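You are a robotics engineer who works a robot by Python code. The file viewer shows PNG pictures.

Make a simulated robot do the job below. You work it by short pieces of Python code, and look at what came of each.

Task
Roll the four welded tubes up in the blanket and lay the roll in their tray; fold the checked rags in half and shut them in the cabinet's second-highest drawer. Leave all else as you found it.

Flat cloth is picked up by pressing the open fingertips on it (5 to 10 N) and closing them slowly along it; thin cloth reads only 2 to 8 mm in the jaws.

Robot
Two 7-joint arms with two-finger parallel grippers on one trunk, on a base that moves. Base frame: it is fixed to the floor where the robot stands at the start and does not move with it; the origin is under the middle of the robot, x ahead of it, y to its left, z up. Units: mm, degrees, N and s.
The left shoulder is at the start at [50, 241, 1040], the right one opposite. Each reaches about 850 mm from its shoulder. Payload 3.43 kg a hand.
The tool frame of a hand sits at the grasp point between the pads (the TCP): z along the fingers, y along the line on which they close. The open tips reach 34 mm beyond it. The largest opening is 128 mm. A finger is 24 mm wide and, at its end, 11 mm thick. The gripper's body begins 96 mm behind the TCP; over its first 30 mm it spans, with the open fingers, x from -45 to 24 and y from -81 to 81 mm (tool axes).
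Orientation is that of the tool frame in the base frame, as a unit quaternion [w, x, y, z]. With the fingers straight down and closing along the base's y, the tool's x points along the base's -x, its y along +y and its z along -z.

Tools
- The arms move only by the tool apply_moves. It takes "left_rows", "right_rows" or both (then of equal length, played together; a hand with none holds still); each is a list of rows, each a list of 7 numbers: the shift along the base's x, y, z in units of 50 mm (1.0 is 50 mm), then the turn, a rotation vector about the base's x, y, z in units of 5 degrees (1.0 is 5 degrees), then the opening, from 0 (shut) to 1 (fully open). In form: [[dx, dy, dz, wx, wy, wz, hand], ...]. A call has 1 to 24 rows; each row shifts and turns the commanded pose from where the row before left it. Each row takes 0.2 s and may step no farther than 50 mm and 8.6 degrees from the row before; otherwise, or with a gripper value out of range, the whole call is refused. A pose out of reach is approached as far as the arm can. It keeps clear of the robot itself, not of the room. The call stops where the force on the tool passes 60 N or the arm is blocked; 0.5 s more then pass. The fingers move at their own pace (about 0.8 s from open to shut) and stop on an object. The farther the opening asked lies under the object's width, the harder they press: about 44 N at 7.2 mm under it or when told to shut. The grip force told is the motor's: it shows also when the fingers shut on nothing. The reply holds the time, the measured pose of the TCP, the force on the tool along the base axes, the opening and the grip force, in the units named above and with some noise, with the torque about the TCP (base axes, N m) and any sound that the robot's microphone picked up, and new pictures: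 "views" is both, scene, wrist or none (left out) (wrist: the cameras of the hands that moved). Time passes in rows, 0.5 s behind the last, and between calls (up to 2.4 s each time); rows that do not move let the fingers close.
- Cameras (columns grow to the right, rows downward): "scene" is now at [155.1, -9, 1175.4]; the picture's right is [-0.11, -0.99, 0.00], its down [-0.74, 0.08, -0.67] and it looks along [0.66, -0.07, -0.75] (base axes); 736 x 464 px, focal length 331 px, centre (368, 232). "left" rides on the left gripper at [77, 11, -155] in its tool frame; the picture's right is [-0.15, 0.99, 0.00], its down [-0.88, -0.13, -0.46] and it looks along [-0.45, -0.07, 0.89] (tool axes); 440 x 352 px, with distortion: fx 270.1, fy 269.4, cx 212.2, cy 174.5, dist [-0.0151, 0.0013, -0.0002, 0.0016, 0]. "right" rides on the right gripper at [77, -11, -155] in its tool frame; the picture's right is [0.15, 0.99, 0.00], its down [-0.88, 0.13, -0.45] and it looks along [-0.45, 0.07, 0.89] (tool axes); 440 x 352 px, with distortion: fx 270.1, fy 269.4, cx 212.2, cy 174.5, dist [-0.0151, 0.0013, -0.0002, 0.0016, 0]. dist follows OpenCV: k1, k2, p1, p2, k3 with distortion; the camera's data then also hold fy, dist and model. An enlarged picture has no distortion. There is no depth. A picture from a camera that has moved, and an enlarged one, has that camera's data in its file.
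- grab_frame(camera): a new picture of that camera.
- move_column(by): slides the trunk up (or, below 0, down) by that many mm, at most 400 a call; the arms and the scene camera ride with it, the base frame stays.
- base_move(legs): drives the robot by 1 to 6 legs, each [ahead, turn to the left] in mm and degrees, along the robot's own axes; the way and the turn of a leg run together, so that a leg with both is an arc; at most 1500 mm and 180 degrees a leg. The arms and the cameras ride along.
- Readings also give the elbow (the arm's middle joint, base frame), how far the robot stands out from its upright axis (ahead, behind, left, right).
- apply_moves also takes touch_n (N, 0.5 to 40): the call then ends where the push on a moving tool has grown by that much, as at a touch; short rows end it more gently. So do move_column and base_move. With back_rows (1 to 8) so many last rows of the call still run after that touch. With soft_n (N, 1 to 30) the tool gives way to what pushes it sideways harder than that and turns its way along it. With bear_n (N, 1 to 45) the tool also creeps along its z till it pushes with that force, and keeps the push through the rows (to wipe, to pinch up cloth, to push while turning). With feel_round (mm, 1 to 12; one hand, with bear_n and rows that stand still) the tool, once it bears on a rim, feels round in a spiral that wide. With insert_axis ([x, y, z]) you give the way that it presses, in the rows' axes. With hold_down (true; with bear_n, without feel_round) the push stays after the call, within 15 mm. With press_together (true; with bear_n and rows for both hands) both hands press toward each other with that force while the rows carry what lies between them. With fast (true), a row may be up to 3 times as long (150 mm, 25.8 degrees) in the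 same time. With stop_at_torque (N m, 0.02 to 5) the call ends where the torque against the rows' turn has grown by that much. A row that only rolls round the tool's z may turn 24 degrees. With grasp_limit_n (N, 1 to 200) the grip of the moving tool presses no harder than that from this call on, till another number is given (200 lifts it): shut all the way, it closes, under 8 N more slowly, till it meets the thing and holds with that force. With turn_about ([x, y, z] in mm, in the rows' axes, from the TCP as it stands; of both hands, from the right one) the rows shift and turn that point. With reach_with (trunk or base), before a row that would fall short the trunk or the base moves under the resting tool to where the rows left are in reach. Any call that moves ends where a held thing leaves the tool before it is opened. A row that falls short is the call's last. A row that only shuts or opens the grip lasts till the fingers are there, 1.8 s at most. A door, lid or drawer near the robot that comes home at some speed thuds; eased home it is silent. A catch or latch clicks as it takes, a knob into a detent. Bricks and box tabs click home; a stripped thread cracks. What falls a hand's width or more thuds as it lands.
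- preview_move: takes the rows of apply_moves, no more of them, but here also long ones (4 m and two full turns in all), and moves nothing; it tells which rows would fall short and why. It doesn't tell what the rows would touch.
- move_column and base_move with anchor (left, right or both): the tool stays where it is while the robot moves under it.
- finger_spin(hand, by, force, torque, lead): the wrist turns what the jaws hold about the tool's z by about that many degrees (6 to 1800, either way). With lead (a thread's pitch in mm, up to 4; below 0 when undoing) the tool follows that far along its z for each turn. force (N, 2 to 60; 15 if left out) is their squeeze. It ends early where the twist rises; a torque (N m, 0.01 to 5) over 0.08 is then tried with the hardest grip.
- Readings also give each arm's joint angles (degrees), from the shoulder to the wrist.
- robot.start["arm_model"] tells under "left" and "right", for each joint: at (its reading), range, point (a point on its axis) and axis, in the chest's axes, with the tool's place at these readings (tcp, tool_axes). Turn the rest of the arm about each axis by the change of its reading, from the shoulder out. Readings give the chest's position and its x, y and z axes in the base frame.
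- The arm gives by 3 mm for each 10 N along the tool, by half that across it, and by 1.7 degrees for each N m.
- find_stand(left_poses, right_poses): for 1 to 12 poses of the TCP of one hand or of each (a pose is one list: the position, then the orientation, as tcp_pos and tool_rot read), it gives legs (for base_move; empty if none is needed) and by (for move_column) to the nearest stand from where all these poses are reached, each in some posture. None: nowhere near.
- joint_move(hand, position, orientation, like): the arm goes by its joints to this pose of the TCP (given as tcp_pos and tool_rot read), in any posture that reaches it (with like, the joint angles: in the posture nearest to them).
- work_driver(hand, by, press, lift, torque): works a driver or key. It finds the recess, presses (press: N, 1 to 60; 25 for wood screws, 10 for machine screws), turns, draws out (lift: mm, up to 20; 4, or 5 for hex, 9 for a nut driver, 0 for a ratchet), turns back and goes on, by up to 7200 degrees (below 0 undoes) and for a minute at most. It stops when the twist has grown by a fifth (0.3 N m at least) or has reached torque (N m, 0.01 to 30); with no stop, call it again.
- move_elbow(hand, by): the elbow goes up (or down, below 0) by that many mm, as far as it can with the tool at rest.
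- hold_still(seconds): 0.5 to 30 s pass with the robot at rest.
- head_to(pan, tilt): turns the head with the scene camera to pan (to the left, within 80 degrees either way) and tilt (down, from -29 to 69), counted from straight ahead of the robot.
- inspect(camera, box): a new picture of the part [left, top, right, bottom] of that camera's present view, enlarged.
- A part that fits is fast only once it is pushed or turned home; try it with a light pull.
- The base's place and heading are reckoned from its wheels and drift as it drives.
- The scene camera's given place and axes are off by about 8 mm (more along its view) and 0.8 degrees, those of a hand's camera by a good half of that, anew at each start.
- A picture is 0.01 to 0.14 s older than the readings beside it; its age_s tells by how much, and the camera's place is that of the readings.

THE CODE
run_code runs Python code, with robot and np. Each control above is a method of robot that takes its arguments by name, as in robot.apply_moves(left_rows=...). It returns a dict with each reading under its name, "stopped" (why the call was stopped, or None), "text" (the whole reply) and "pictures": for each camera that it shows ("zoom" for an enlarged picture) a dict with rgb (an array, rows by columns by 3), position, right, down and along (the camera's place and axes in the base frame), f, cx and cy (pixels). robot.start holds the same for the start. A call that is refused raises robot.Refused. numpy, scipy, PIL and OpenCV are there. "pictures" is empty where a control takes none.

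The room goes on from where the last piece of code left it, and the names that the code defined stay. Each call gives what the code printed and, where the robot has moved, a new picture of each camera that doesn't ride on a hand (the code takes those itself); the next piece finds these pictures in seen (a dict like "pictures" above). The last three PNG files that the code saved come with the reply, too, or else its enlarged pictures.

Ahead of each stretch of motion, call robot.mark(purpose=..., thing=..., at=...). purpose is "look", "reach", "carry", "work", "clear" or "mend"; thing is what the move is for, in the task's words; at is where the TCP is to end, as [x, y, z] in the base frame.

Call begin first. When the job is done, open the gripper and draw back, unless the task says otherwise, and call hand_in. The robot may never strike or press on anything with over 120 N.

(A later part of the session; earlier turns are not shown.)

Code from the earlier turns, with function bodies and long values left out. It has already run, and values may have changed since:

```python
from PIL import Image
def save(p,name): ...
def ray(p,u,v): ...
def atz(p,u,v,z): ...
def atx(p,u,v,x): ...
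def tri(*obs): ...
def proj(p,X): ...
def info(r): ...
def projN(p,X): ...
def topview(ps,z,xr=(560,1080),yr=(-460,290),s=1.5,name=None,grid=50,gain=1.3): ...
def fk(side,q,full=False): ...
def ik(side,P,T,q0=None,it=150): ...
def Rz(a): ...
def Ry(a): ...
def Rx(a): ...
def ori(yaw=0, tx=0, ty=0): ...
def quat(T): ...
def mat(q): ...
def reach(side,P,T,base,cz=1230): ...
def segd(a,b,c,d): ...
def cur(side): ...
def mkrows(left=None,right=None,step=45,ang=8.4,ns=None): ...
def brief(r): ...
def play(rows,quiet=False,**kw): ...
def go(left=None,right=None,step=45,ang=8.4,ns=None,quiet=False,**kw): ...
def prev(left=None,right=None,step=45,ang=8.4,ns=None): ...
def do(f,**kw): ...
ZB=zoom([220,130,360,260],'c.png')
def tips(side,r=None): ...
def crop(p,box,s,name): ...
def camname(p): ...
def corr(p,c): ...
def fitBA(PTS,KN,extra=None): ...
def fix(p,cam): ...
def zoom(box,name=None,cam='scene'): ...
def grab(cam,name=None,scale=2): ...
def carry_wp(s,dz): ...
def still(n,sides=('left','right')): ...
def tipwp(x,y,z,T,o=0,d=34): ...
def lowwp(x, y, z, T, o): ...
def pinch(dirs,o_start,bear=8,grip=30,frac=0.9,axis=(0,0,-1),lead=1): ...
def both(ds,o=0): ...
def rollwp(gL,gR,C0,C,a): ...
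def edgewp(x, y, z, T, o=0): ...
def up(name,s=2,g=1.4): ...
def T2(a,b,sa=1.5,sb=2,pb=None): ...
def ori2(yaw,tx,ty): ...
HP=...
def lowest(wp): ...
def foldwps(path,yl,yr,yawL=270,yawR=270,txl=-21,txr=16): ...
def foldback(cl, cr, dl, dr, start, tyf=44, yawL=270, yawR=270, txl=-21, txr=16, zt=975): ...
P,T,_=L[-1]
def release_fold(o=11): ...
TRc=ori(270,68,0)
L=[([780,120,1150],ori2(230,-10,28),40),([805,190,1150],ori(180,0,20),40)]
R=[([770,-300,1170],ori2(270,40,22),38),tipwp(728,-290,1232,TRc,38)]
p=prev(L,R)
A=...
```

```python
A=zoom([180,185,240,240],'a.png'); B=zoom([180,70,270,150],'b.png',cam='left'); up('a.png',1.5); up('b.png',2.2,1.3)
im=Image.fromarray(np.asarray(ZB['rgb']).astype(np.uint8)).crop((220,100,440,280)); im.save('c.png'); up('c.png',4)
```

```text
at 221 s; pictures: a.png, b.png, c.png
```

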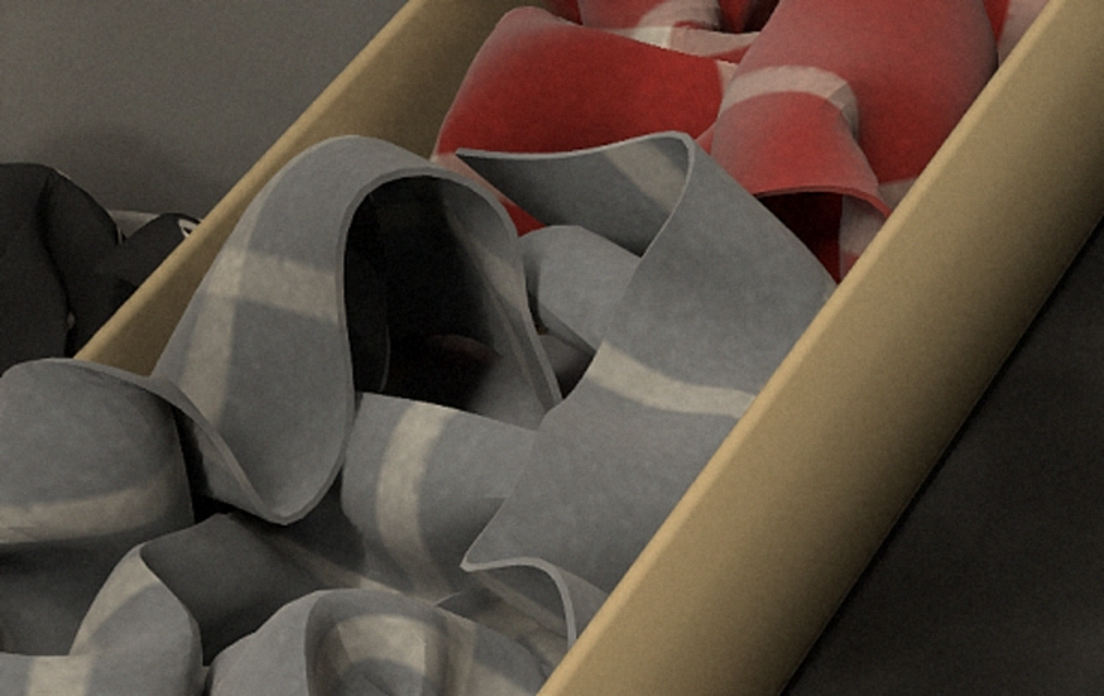

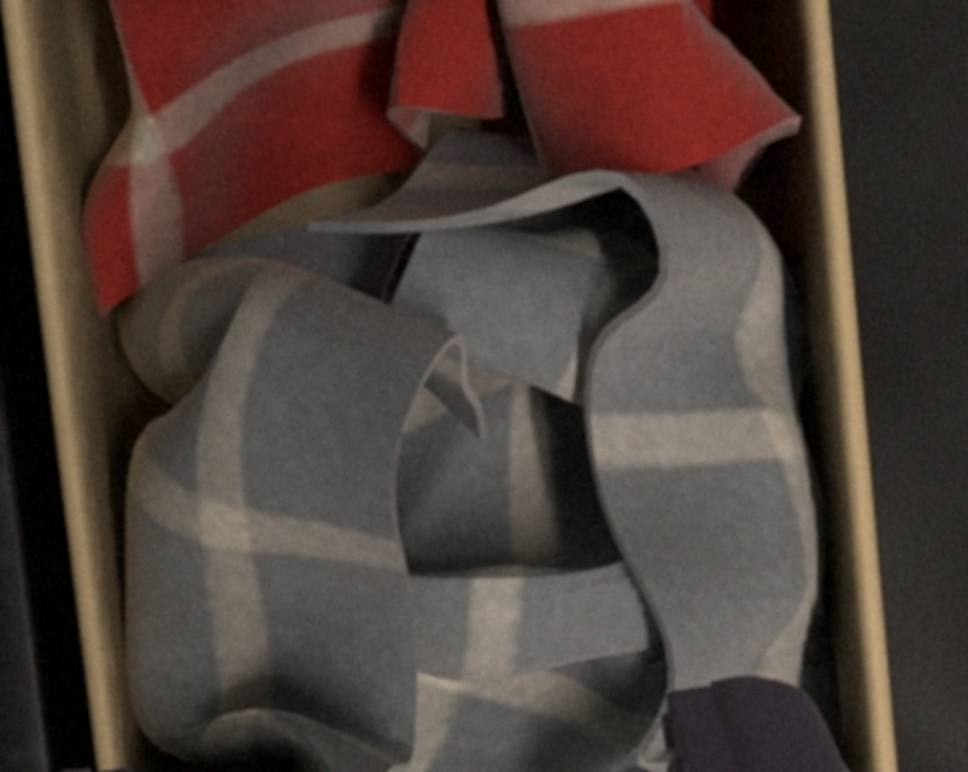

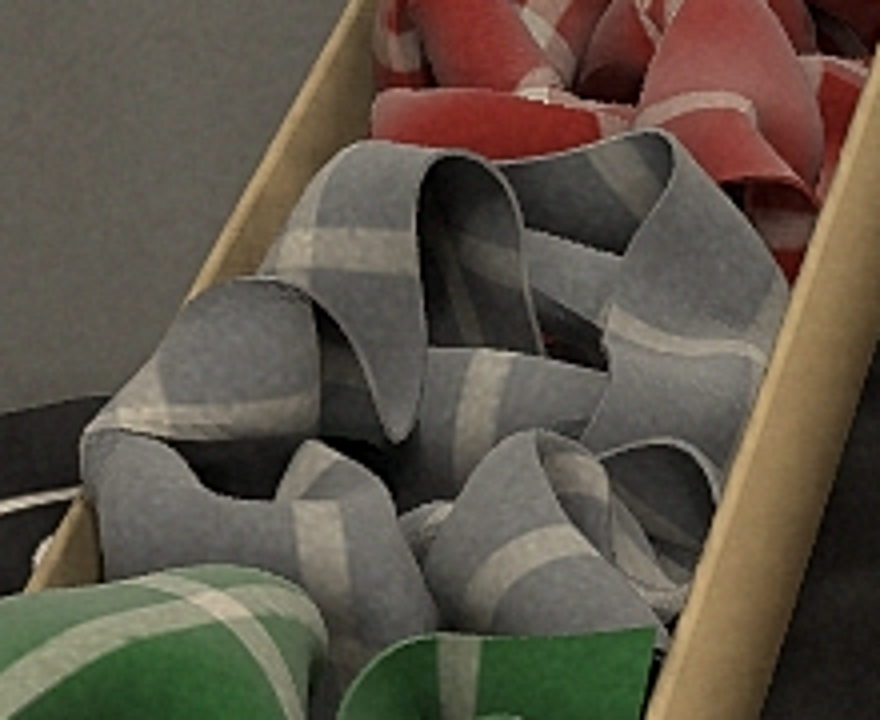

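```python
for n,a,b in [('corner',(457,153),(308,228)),('peak',(688,137),(622,180)),('mid top',(570,153),(470,212)),('arch top',(420,172),(450,338)),('arch end',(556,415),(481,437)),('arch stripe',(345,300),(402,550)),('bump',(570,228),(450,235)),('red lip',(868,198),(797,125))]:
    print(n,T2(a,b,1.5,2.2))
```

```text
corner (array([ 887.6,  197.4, 1004.3]), [0.6, 0.6])
peak (array([ 886.3,  159.7, 1011.6]), [0.8, 0.8])
mid top (array([ 885.8,  178. , 1007.6]), [0.4, 0.4])
arch top (array([ 868.3,  184.6, 1018. ]), [2.6, 2.6])
arch end (array([862.9, 179.5, 977.2]), [1.2, 1.2])
arch stripe (array([ 847.8,  191.3, 1009.2]), [0.6, 0.6])
bump (array([885.2, 181.2, 994.7]), [0.3, 0.3])
red lip (array([891.2, 137.8, 999.8]), [0.1, 0.1])
at 221 s; pictures: none, as the robot has not moved
```

```python
Tg=ori2(90,-15,12); tg=np.array([889.5,186,996.5])
L=[([850,195,1110],ori2(135,-8,16),22),tipwp(*(tg-32*Tg[:,2]),Tg,15)]
p=prev(L+[tipwp(*tg,Tg,15)])
if 'every row is in reach' in p['text']:
    robot.mark(purpose="reach",thing="checked rags",at=[float(x) for x in tipwp(*tg,Tg)[0]])
    r=go(L)
    B=zoom([165,110,275,200],'b.png',cam='left'); up('b.png',2.2,1.3); A=zoom([180,185,240,240],'a.png'); up('a.png',1.5)
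    print(proj(B,[887.6,197.4,1004.3])*2.2,proj(B,[886.3,159.7,1011.6])*2.2)
```

```text
13 rows: every row is in reach
t=224.0 stop=None
 L P=[877.2, 202.5, 1059.0] z=[ 0.2  -0.26 -0.95] x=[-0.06 -0.97  0.25] F=[-0.4, 1.7, 1.5] open=13.8 grip=0.0 q=[99, 41, -100, 50, -68, 79, -87]
 R P=[728.2, -322.5, 1245.4] z=[-0.    0.93 -0.38] x=[-0.01  0.38  0.93] F=[-2.1, -1.4, 1.0] open=38.2 grip=0.0 q=[98, 67, -81, 96, -28, 66, -60]
 base [259.2, -174.3, 3.1] chest z 1230
 >> left joints allow a turn about the tool's z of: [80.0, -270.0]
 >> stops so far: 1
[499.794 418.831] [438.942  36.545]
at 224 s; pictures: scene, b.png, a.png
```

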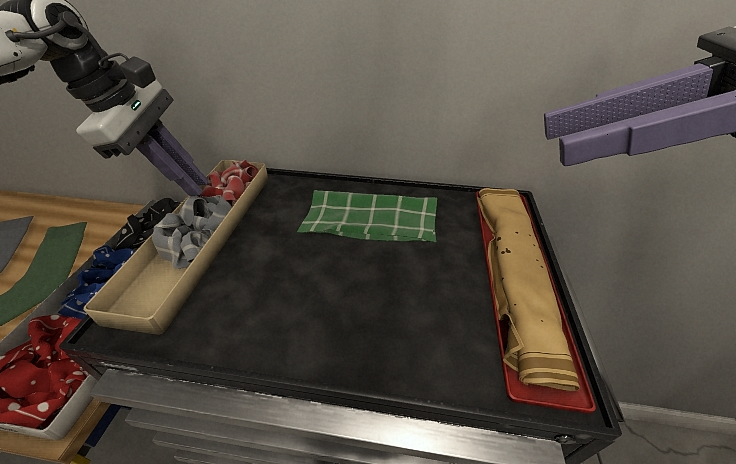

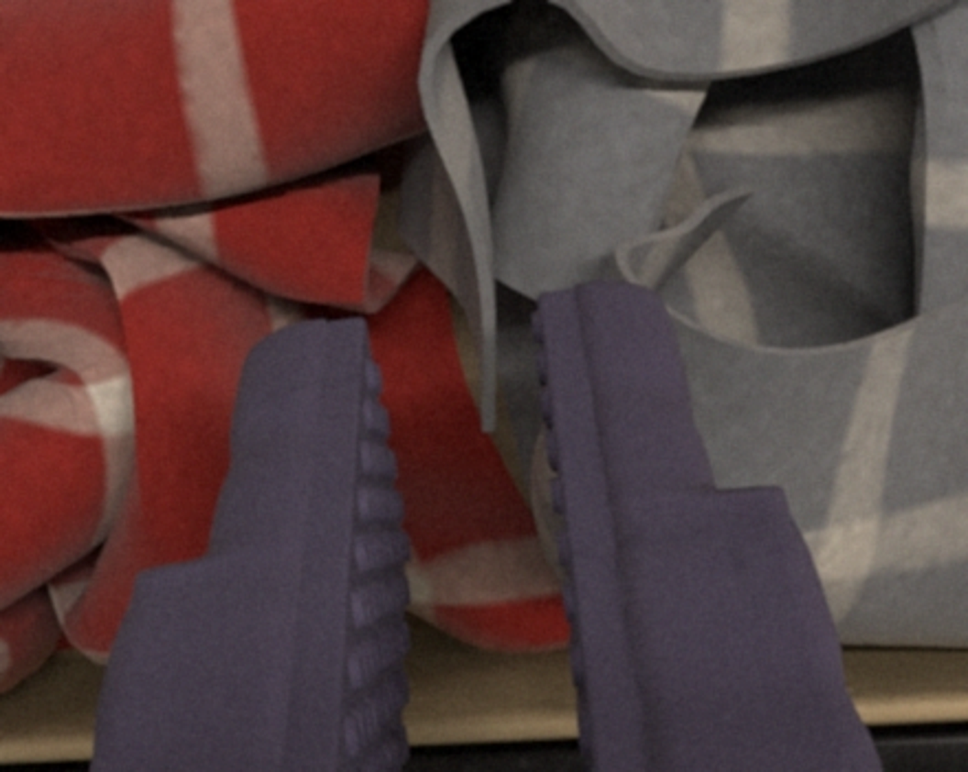

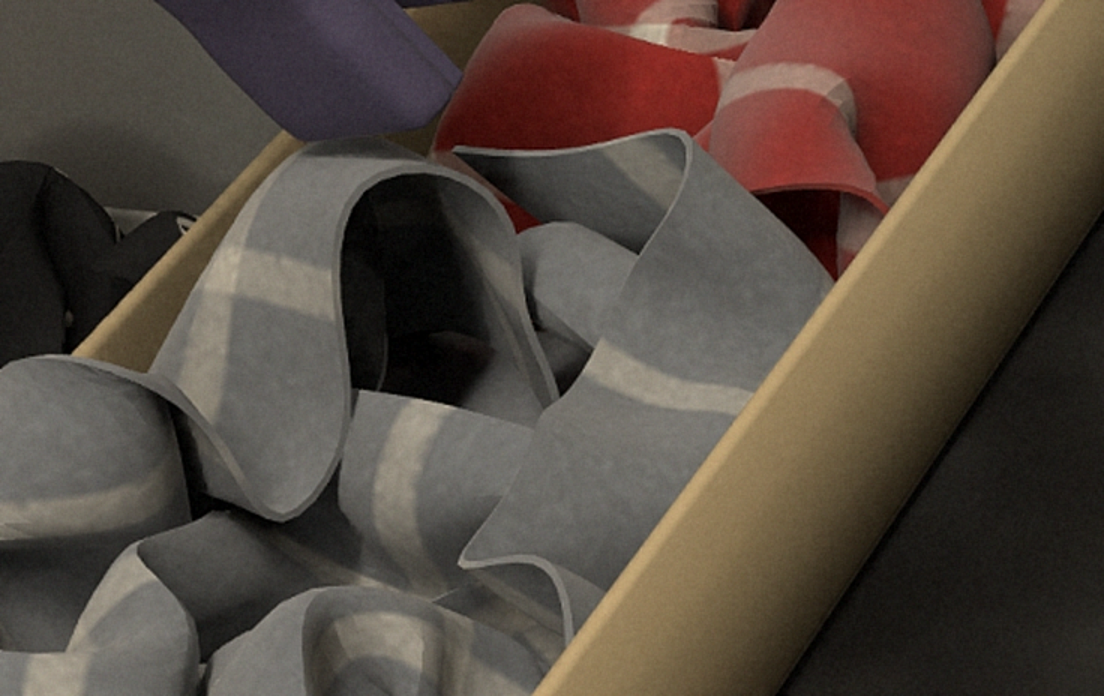

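```python
tg=np.array([889,186.5,996])
r=go([tipwp(*tg,Tg,15)],step=11,quiet=True)
r=go([(None,None,0)],grasp_limit_n=30,quiet=True); r=play(still(2,['left']))
robot.mark(purpose="carry",thing="checked rags",at=[830,180,1150])
r=go([tipwp(884,186,1030,Tg,0),tipwp(835,175,1120,ori2(90,-20,10),0)],step=[18,35])
A=zoom([130,80,290,290],'a.png'); up('a.png',1.5)
```

```text
t=227.0 stop=None
 L P=[882.5, 195.0, 1028.1] z=[ 0.2  -0.26 -0.95] x=[-0.06 -0.97  0.25] F=[-1.4, 0.9, 1.9] open=1.9 grip=26.5 q=[96, 40, -100, 50, -68, 75, -87]
 R P=[728.1, -322.5, 1245.4] z=[-0.    0.93 -0.38] x=[-0.01  0.38  0.93] F=[-2.2, -0.9, 1.0] open=38.2 grip=0.1 q=[98, 67, -81, 96, -28, 66, -60]
 base [259.2, -174.3, 3.1] chest z 1230
 >> left joints allow a turn about the tool's z of: [80.0, -270.0]
 >> stops so far: 1
t=228.6 stop=None
 L P=[829.2, 187.4, 1152.0] z=[ 0.17 -0.34 -0.92] x=[-0.06 -0.94  0.34] F=[0.6, 1.7, 0.9] open=1.9 grip=27.0 q=[109, 47, -98, 59, -63, 89, -80]
 R P=[728.4, -322.4, 1245.3] z=[-0.    0.92 -0.38] x=[-0.    0.38  0.92] F=[-2.7, -0.1, 1.8] open=38.2 grip=0.0 q=[98, 67, -81, 96, -28, 66, -60]
 base [259.2, -174.3, 3.1] chest z 1230
 >> left joints allow a turn about the tool's z of: [90.0, -260.0]
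 >> stops so far: 1
at 229 s; pictures: scene, a.png
```

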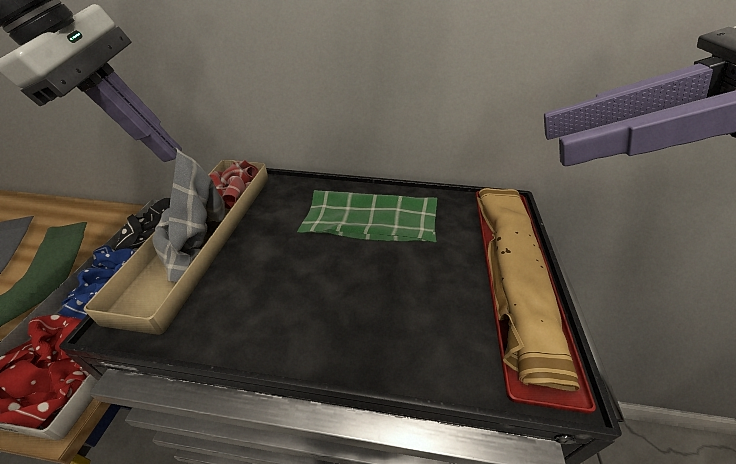

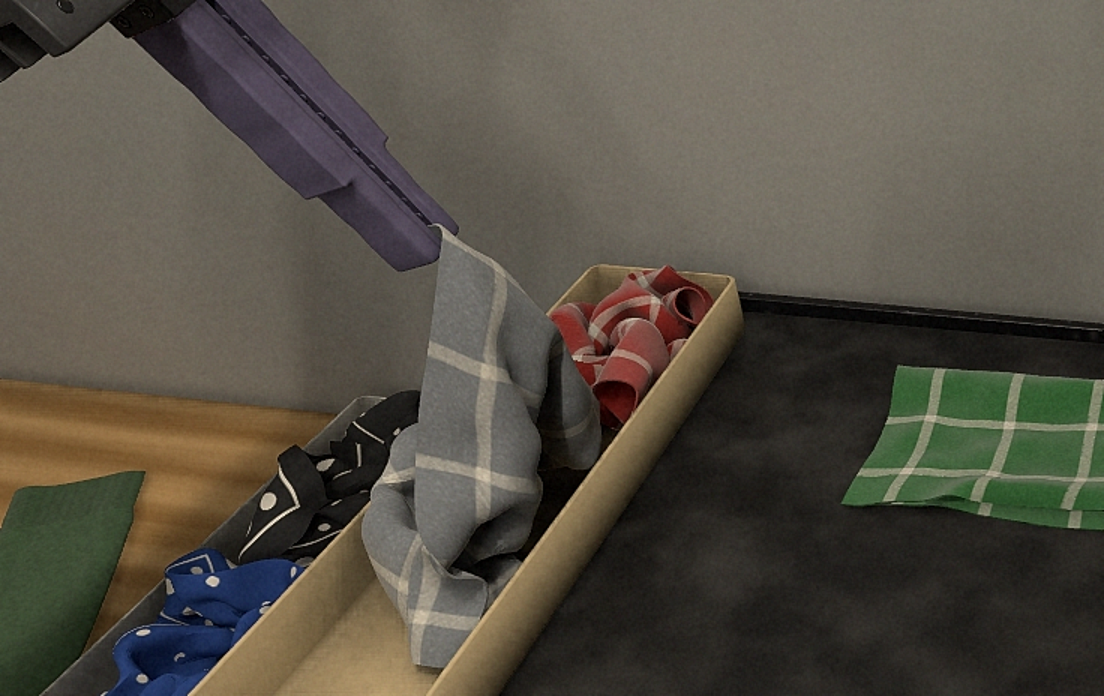

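```python
L=[tipwp(770,165,1290,ori(90,-45),0),tipwp(750,110,1365,ori(90,-58),0),tipwp(735,-80,1355,ori(90,-60),0)]
p=prev(L)
if 'every row is in reach' in p['text']:
    robot.mark(purpose="carry",thing="checked rags",at=[float(x) for x in L[-1][0]])
    r=go(L,step=35)
    r=do(robot.head_to,pan=8,tilt=30)
    WR9=grab('right','b.png'); A=zoom([270,70,470,350],'a.png'); up('a.png',1.8)
```

```text
11 rows: left hand would fall short: row 4 (row 4: joint 6 at its end (1 is at the shoulder); short by 7.0 mm and 1.0 degrees; another posture of the arm reaches the last pose; with reach_with the robot looks for a place from which the rows are in reach)
at 229 s; pictures: scene
```

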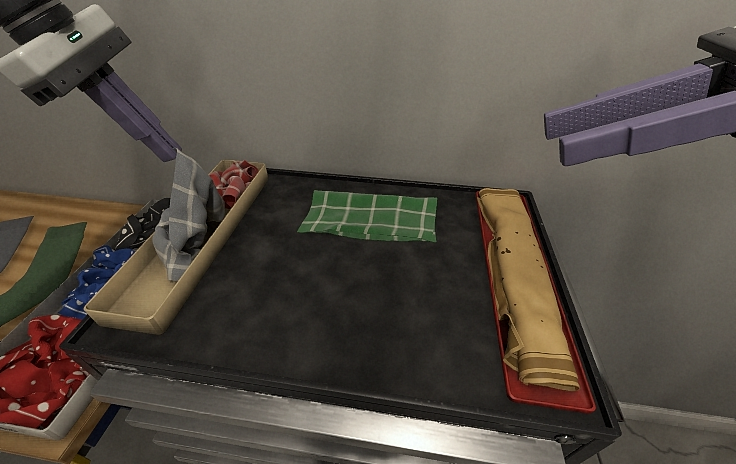

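```python
L=[tipwp(780,165,1290,ori2(90,-35,25),0),tipwp(760,110,1360,ori2(90,-45,25),0),tipwp(735,-80,1355,ori(90,-60),0)]
p=prev(L,step=35)
if 'every row is in reach' in p['text']:
    robot.mark(purpose="carry",thing="checked rags",at=[float(x) for x in L[-1][0]])
    r=go(L,step=35)
    r=do(robot.head_to,pan=8,tilt=30)
    WR9=grab('right','b.png'); A=zoom([270,70,470,350],'a.png'); up('a.png',1.8)
```

```text
14 rows: every row is in reach
t=232.6 stop=None
 L P=[735.1, -51.7, 1371.4] z=[-0.01 -0.87 -0.5 ] x=[ 0.   -0.5   0.87] F=[-0.2, 0.9, 1.5] open=1.9 grip=27.2 q=[117, 42, -84, 72, -27, 81, -49]
 R P=[728.2, -322.4, 1245.5] z=[-0.    0.93 -0.38] x=[-0.01  0.38  0.93] F=[-2.3, 0.5, 0.7] open=38.2 grip=0.1 q=[98, 67, -81, 96, -28, 66, -60]
 base [259.2, -174.3, 3.1] chest z 1230
 >> left joints allow a turn about the tool's z of: [130.0, -250.0]
 >> stops so far: 1
t=233.9 stop=None
 L P=[734.9, -51.2, 1371.6] z=[-0.01 -0.87 -0.5 ] x=[-0.   -0.5   0.87] F=[-0.2, 0.7, 0.9] open=1.9 grip=27.5 q=[117, 42, -84, 72, -27, 81, -49]
 R P=[728.1, -322.5, 1245.4] z=[-0.    0.93 -0.38] x=[-0.01  0.38  0.93] F=[-2.4, 0.2, 0.4] open=38.2 grip=0.1 q=[98, 67, -81, 96, -28, 66, -60]
 base [259.2, -174.3, 3.1] chest z 1230
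 >> stops so far: 1
at 235 s; pictures: scene, b.png, a.png
```

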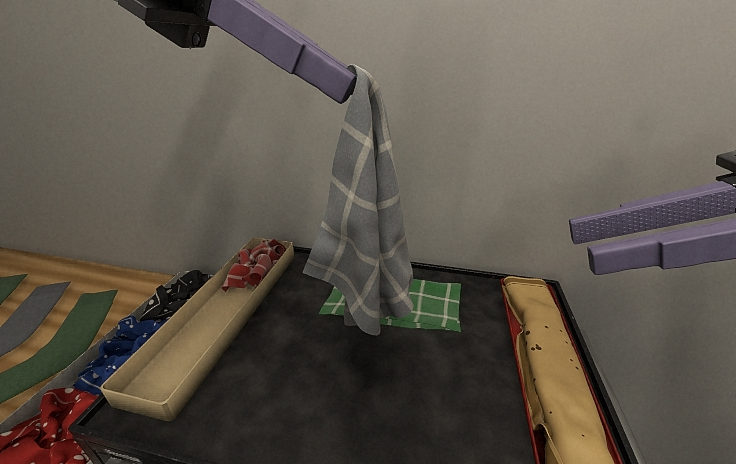

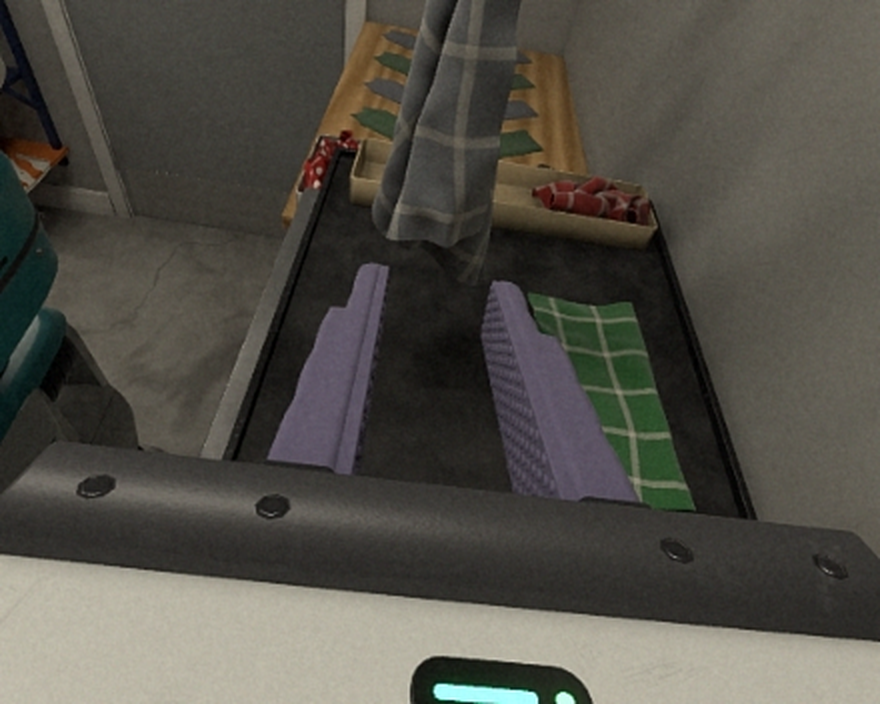

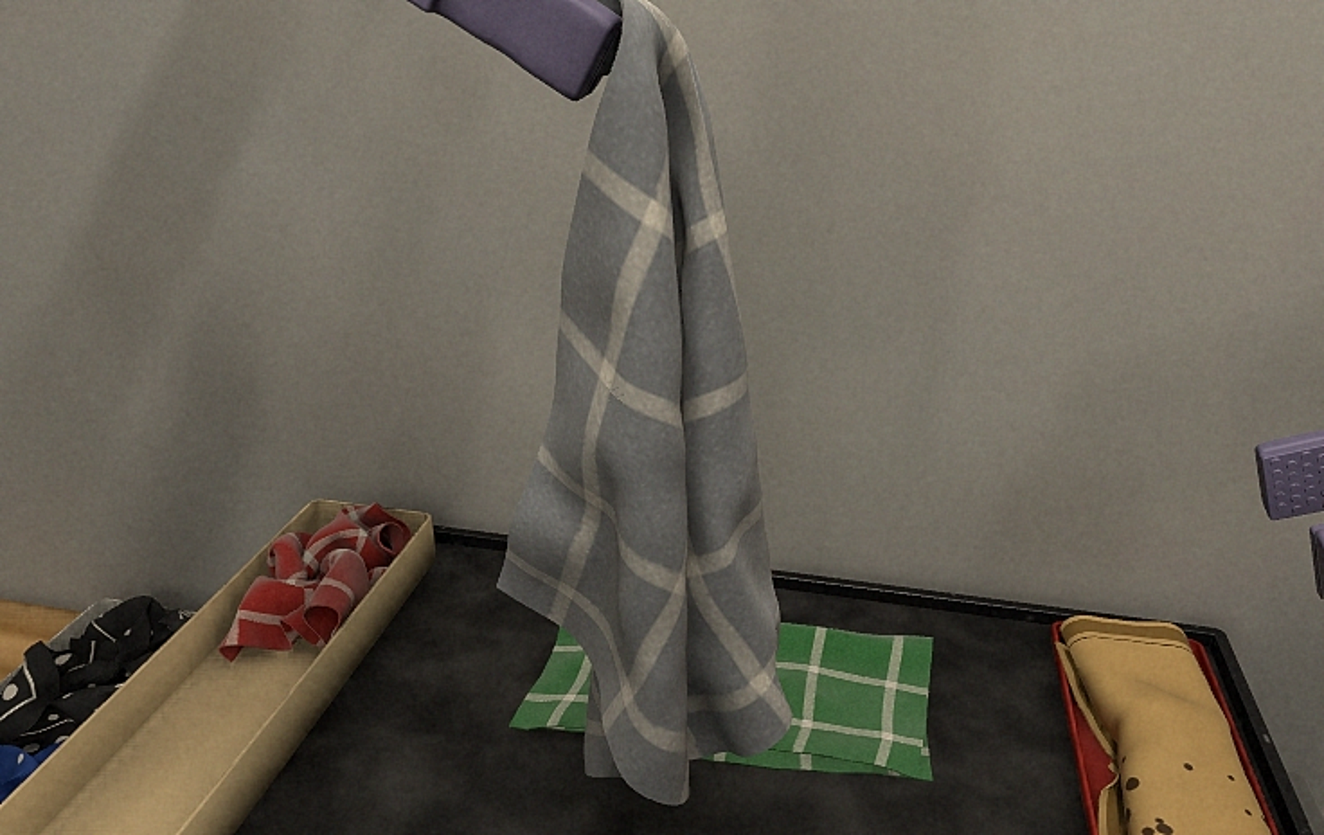

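```python
S9=grab('scene'); ap=np.array([735,-86,1362.])
o,d=ray(S9,303,272)
for t in range(340,460,15): X=o+t*d; print(X.round(0),round(np.linalg.norm(X-ap)))
TLq=Rz(110)@ori(90,-58); TRq=Rz(-52)@ori(270,62,0)
L=[tipwp(780,-55,1352,Rz(55)@ori(90,-59),0),tipwp(835,-35,1350,TLq,0)]
R=[tipwp(715,-240,1200,Rz(-26)@ori(270,65,0),38),tipwp(700,-130,1175,TRq,38)]
p=prev(L+[L[-1]],R+[tipwp(785,-55,1135,TRq,38)])
```

```text
[ 696.  -38. 1189.] 184
[ 707.  -33. 1180.] 192
[ 718.  -28. 1171.] 201
[ 729.  -23. 1162.] 210
[ 740.  -18. 1153.] 220
[ 751.  -13. 1144.] 230
[ 762.   -8. 1135.] 241
[ 773.   -3. 1126.] 253
17 rows: every row is in reach
at 238 s; pictures: scene
```

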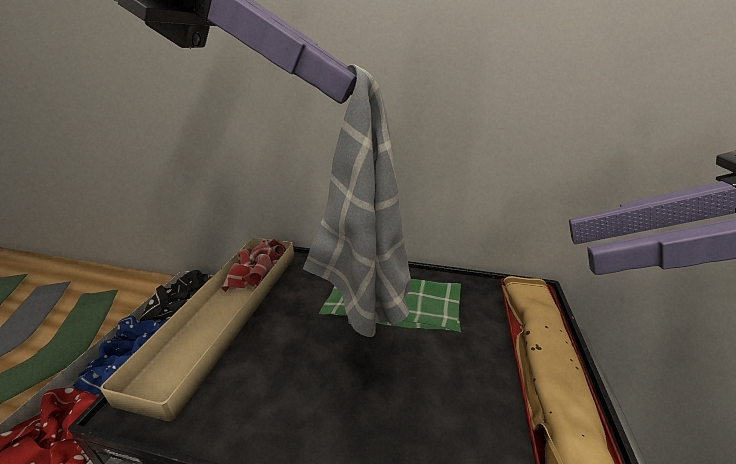

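```python
TLq=Rz(130)@ori(90,-56); TRq=Rz(-45)@ori(270,62,0)
L=[tipwp(780,-40,1352,Rz(65)@ori(90,-58),0),tipwp(830,0,1350,TLq,0)]
R=[tipwp(715,-230,1205,Rz(-22)@ori(270,65,0),38),tipwp(690,-115,1185,TRq,38)]
p=prev(L+[L[-1]],R+[tipwp(778,-25,1130,TRq,38)])
if 'every row is in reach' in p['text']:
    robot.mark(purpose="work",thing="checked rags",at=[float(x) for x in L[-1][0]])
    r=go(L,R,ang=7.5)
    WR9=grab('right','b.png')
```

```text
20 rows: every row is in reach
t=243.2 stop=None
 L P=[809.0, -17.6, 1367.9] z=[ 0.63  0.54 -0.56] x=[0.43 0.36 0.83] F=[-0.7, -1.5, -0.4] open=1.9 grip=26.5 q=[146, 6, -117, 78, -87, 93, 92]
 R P=[668.1, -135.7, 1201.4] z=[ 0.62  0.63 -0.47] x=[0.33 0.33 0.88] F=[-2.5, 1.5, -1.7] open=38.2 grip=0.1 q=[115, 38, -93, 139, -128, 57, 80]
 base [259.2, -174.3, 3.1] chest z 1230
 >> left joints allow a turn about the tool's z of: [260.0, -80.0]
 >> right joints allow a turn about the tool's z of: [160.0, -310.0]
 >> stops so far: 1
at 244 s; pictures: scene, b.png
```

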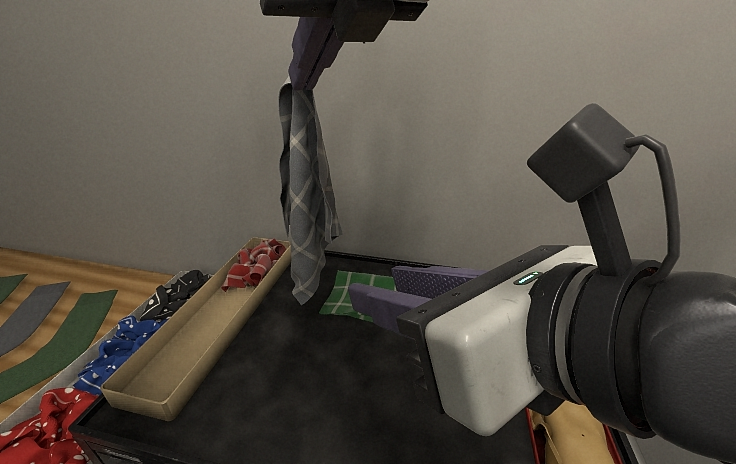

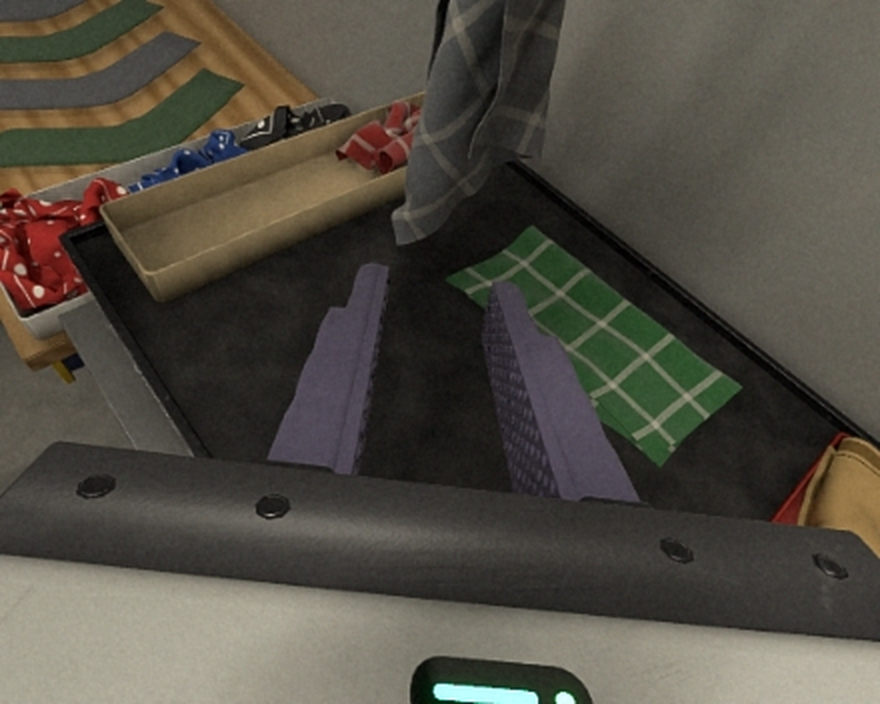

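```python
A=zoom([255,170,375,315],'a.png'); up('a.png',1.6,1.7); B=zoom([170,0,310,130],'b.png',cam='right'); up('b.png',2.2,1.7)
C=zoom([255,60,375,205],'c.png'); up('c.png',1.6,1.7)
```

```text
at 248 s; pictures: a.png, b.png, c.png
```

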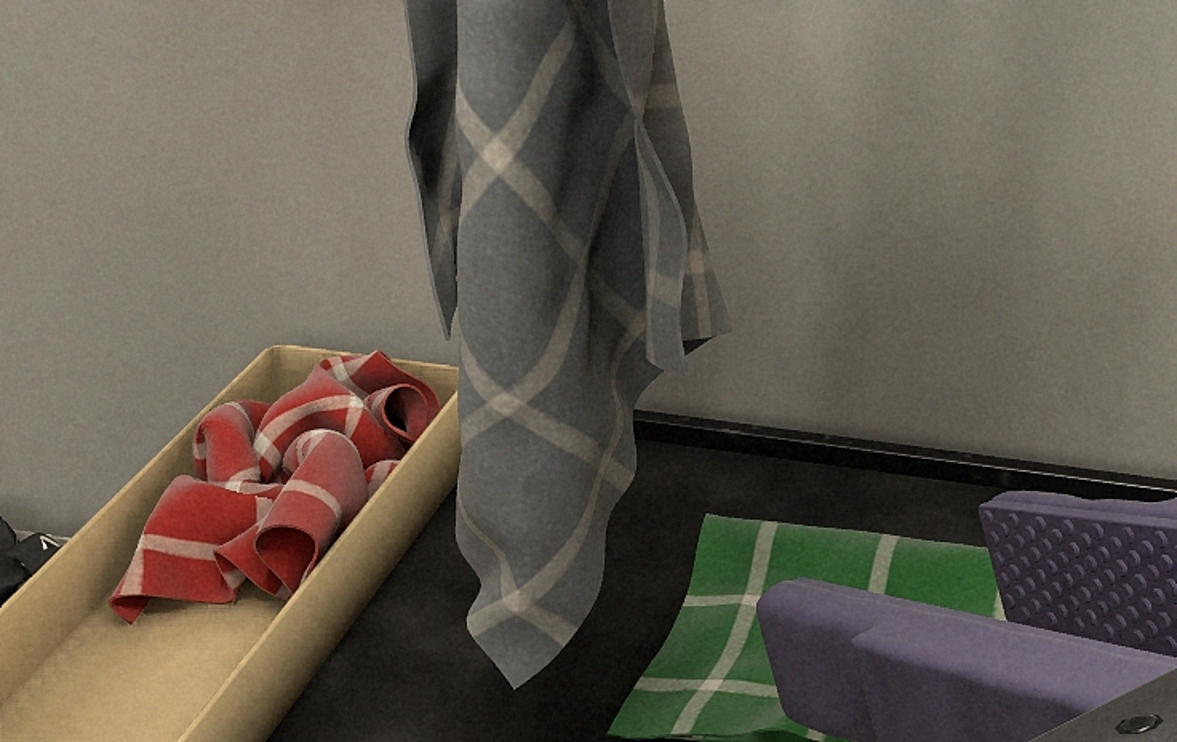

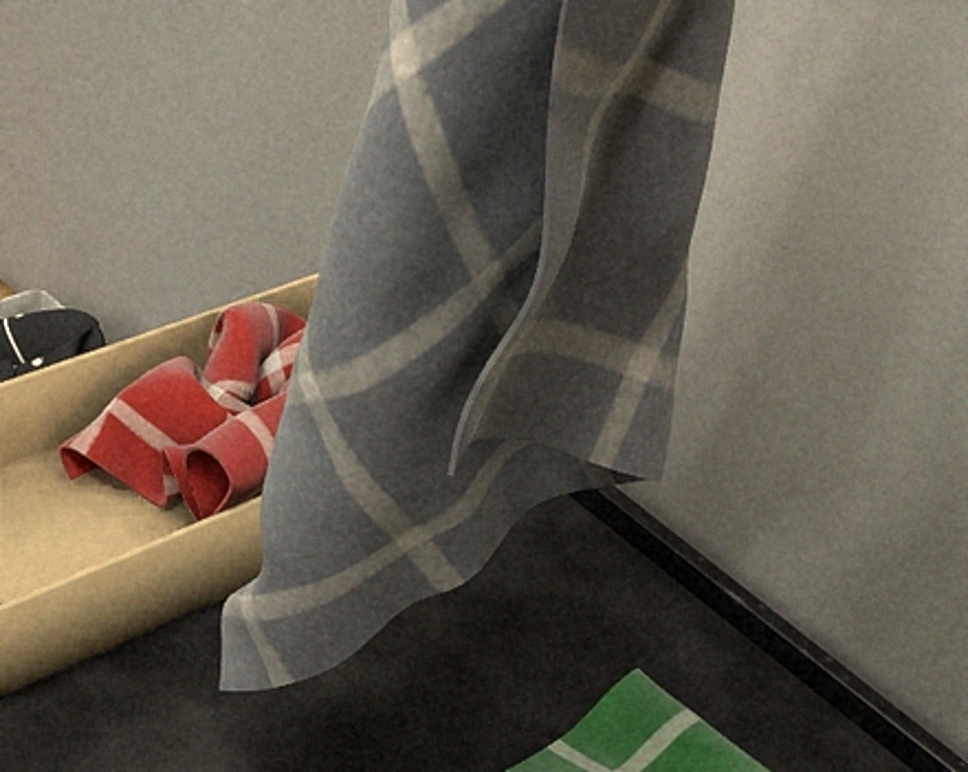

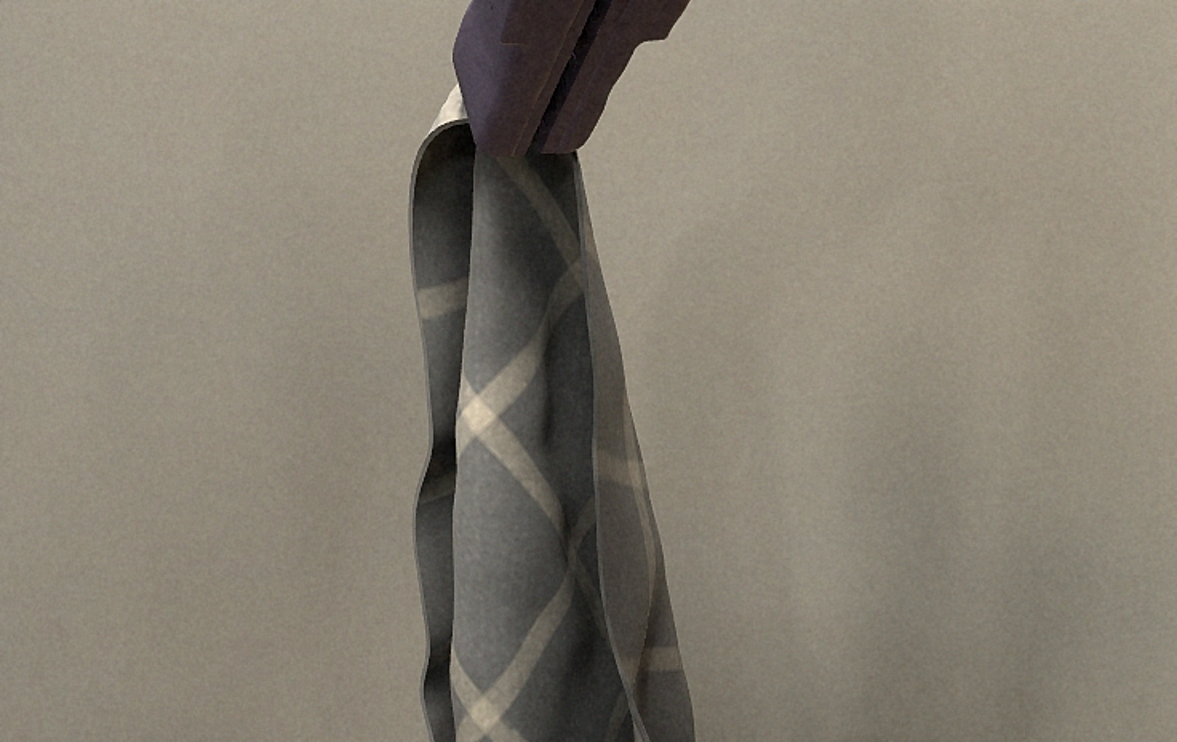

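```python
for n,a,b in [('C1',(647,358),(450,475)),('e1 stripe',(648,280),(467,405)),('fold low',(732,331),(662,479)),('e2 pt',(686,372),(490,438)),('C2',(514,689),(220,690))]:
    print(n,T2(a,b,1.6,2.2))
A=zoom([255,170,375,315],'a.png'); up('a.png',1.6,1.7); B=zoom([170,0,310,130],'b.png',cam='right'); up('b.png',2.2,1.7)
```

```text
C1 (array([ 793.6,  -31.6, 1161.5]), [4.4, 4.4])
e1 stripe (array([ 787.4,  -36.2, 1184.9]), [7.2, 7.2])
fold low (array([ 874.2,  -30. , 1125. ]), [1.7, 1.7])
e2 pt (array([ 793.1,  -39.9, 1166.5]), [2.6, 2.6])
C2 (array([ 778.6,   10.9, 1067. ]), [4.5, 4.5])
at 251 s; pictures: a.png, b.png
```

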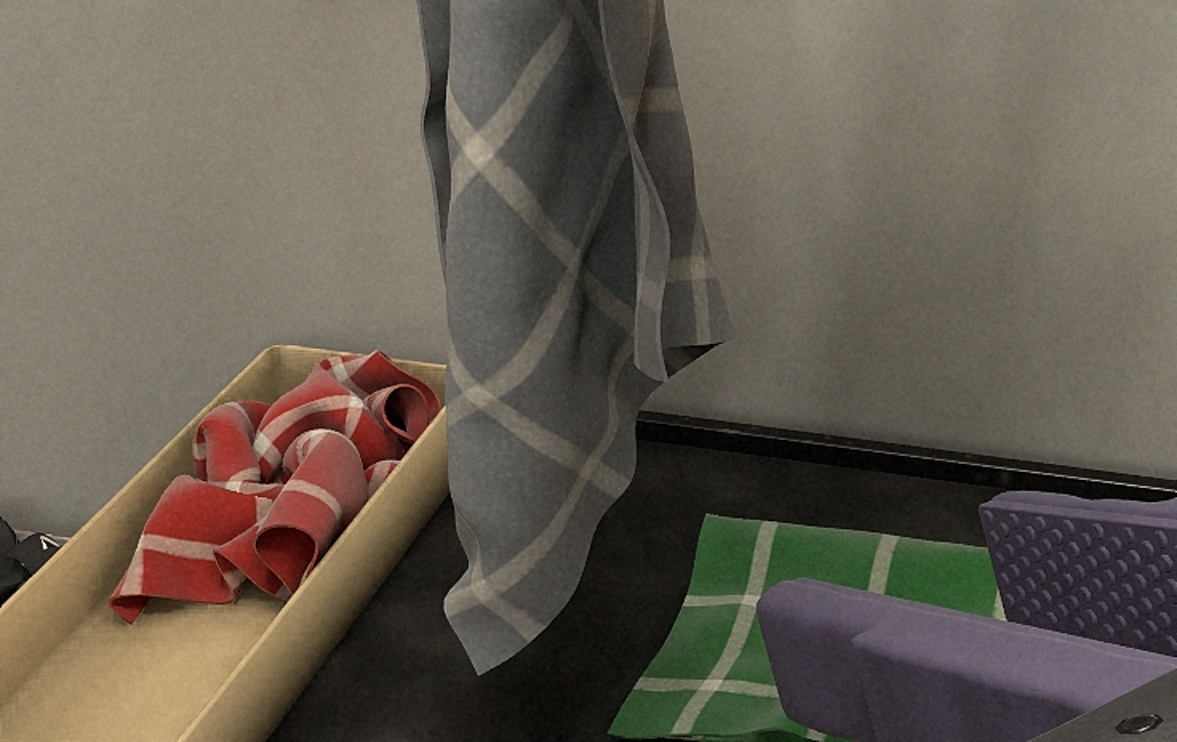

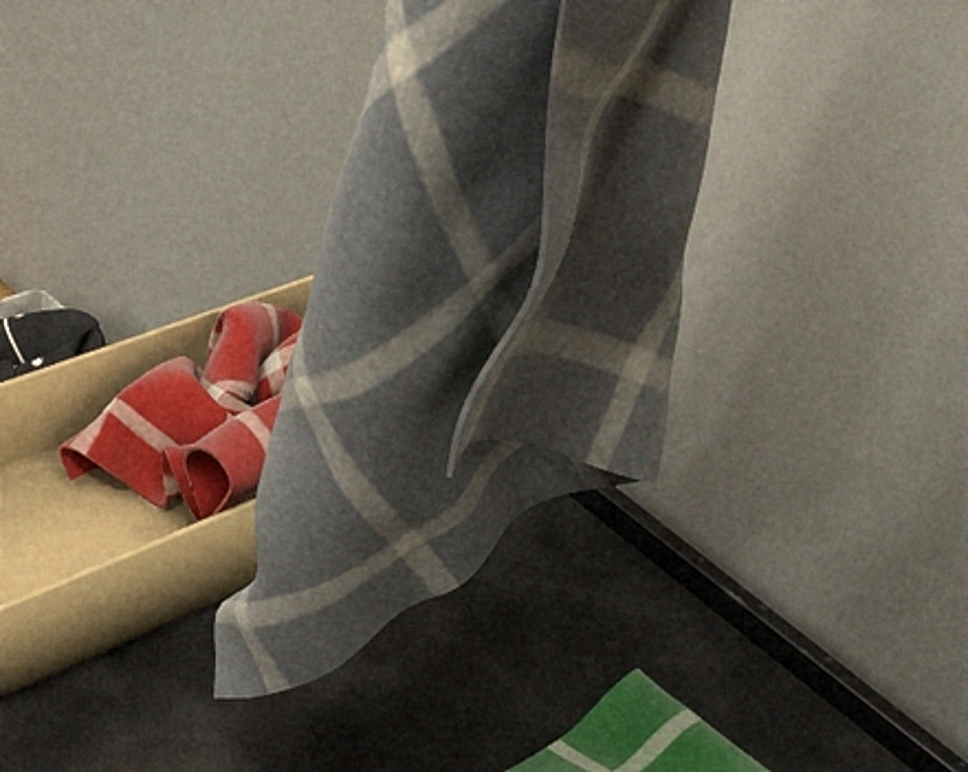

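```python
for n,a,b in [('C1',(667,380),(448,477)),('e1 stripe',(662,290),(465,405)),('e1 bend',(668,225),(500,345)),('fold low',(732,340),(657,484)),('e2 pt',(636,363),(490,438)),('C2',(479,675),(214,696))]:
    print(n,T2(a,b,1.6,2.2))
A=zoom([290,195,350,265],'a.png'); up('a.png',1.6,1.7); B=zoom([205,30,295,100],'b.png',cam='right'); up('b.png',2.2,1.7)
```

```text
C1 (array([ 785.7,  -38.1, 1164.2]), [1.2, 1.2])
e1 stripe (array([ 781.6,  -40.8, 1187.6]), [5.5, 5.5])
e1 bend (array([ 784.1,  -43. , 1201.8]), [7.5, 7.5])
fold low (array([ 872.9,  -30.1, 1123.4]), [1.0, 1.0])
e2 pt (array([ 824.1,  -16.3, 1144. ]), [0.2, 0.2])
C2 (array([ 791. ,   26.1, 1052.5]), [0.1, 0.1])
at 251 s; pictures: a.png, b.png
```

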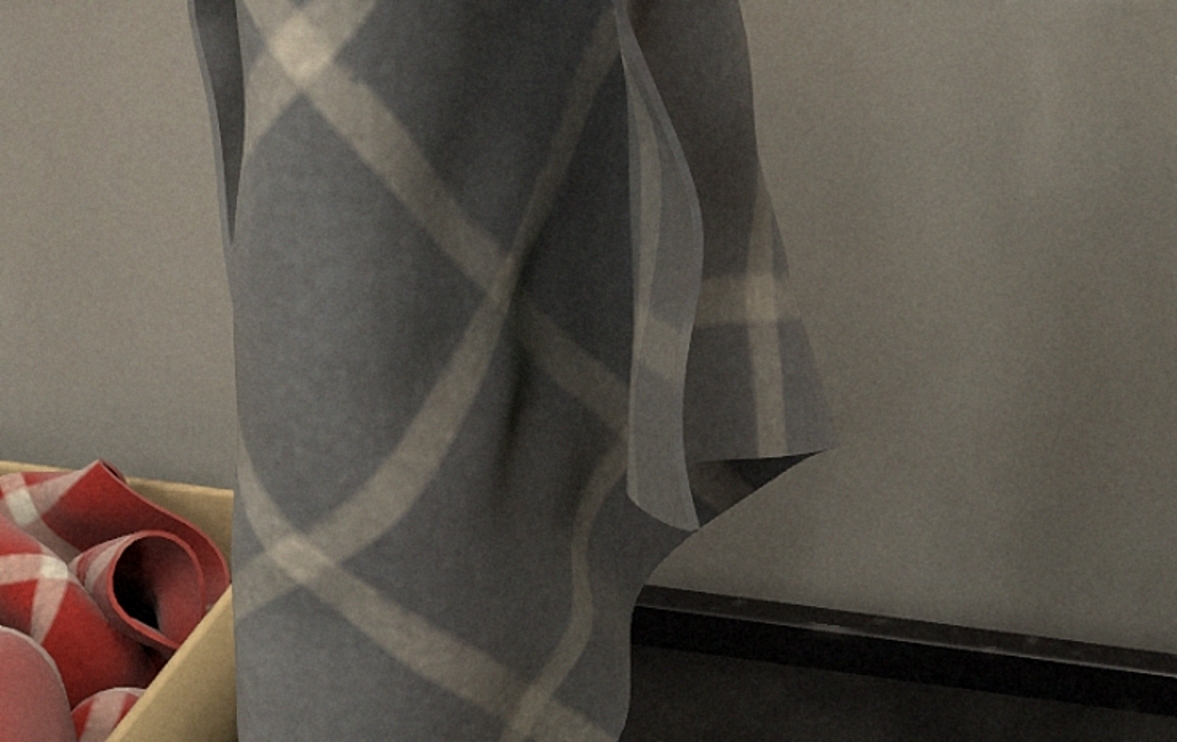

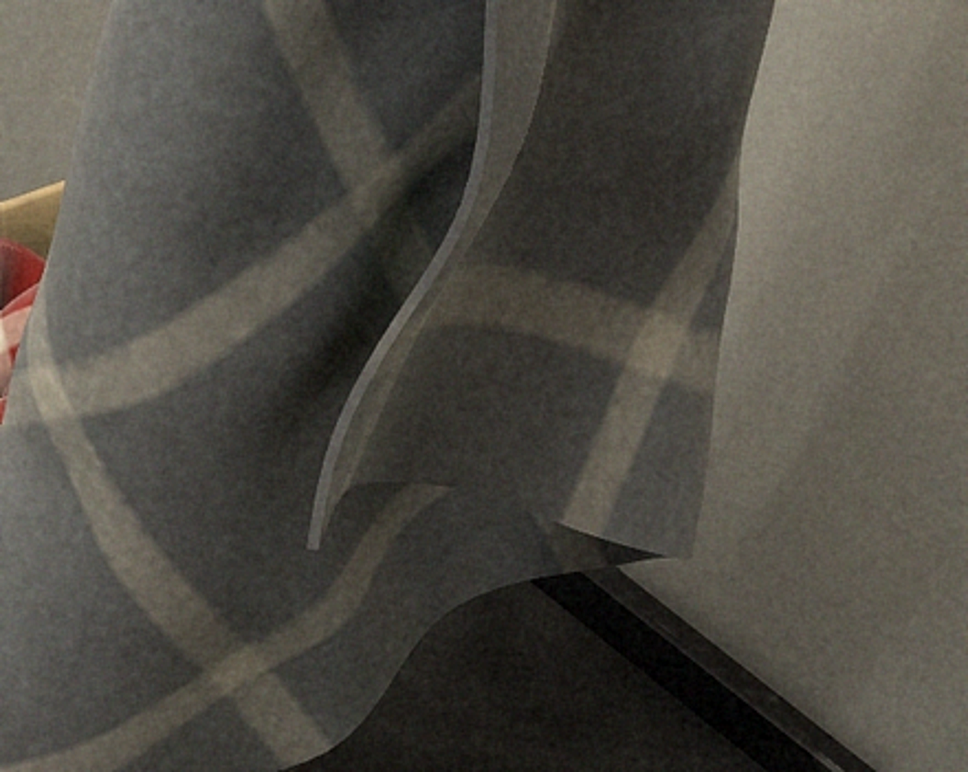

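```python
C1,e=T2((697,528),(313,547),1.6,2.2); print(C1,e)
TRq=Rz(-43)@ori(270,76,0); dq=TRq[:,2]
R=[tipwp(*(C1-45*dq+[0,0,4]),TRq,30)]
p=prev(right=R+[tipwp(*(C1+20*dq+[0,0,4]),TRq,30)])
if 'every row is in reach' in p['text']:
    robot.mark(purpose="reach",thing="checked rags",at=[float(x) for x in tipwp(*(C1+20*dq),TRq)[0]])
    r=go(right=R,step=25)
    A=zoom([280,185,360,275],'a.png'); up('a.png',1.6,1.7); B=zoom([165,60,285,170],'b.png',cam='right'); up('b.png',2.2,1.7)
```

```text
[ 786.9  -37.3 1163. ] [0.7, 0.7]
4 rows: every row is in reach
t=252.2 stop=None
 L P=[808.9, -17.9, 1369.1] z=[ 0.63  0.54 -0.56] x=[0.42 0.36 0.83] F=[-0.6, -0.7, -0.9] open=1.9 grip=26.8 q=[146, 6, -117, 78, -87, 93, 92]
 R P=[735.0, -93.6, 1186.0] z=[ 0.66  0.71 -0.24] x=[0.17 0.17 0.97] F=[-2.4, 1.3, -1.2] open=30.3 grip=0.0 q=[98, 35, -96, 129, -161, 49, 85]
 base [259.2, -174.3, 3.1] chest z 1231
 >> right joints allow a turn about the tool's z of: [180.0, -260.0]
 >> stops so far: 1
at 253 s; pictures: scene, a.png, b.png
```

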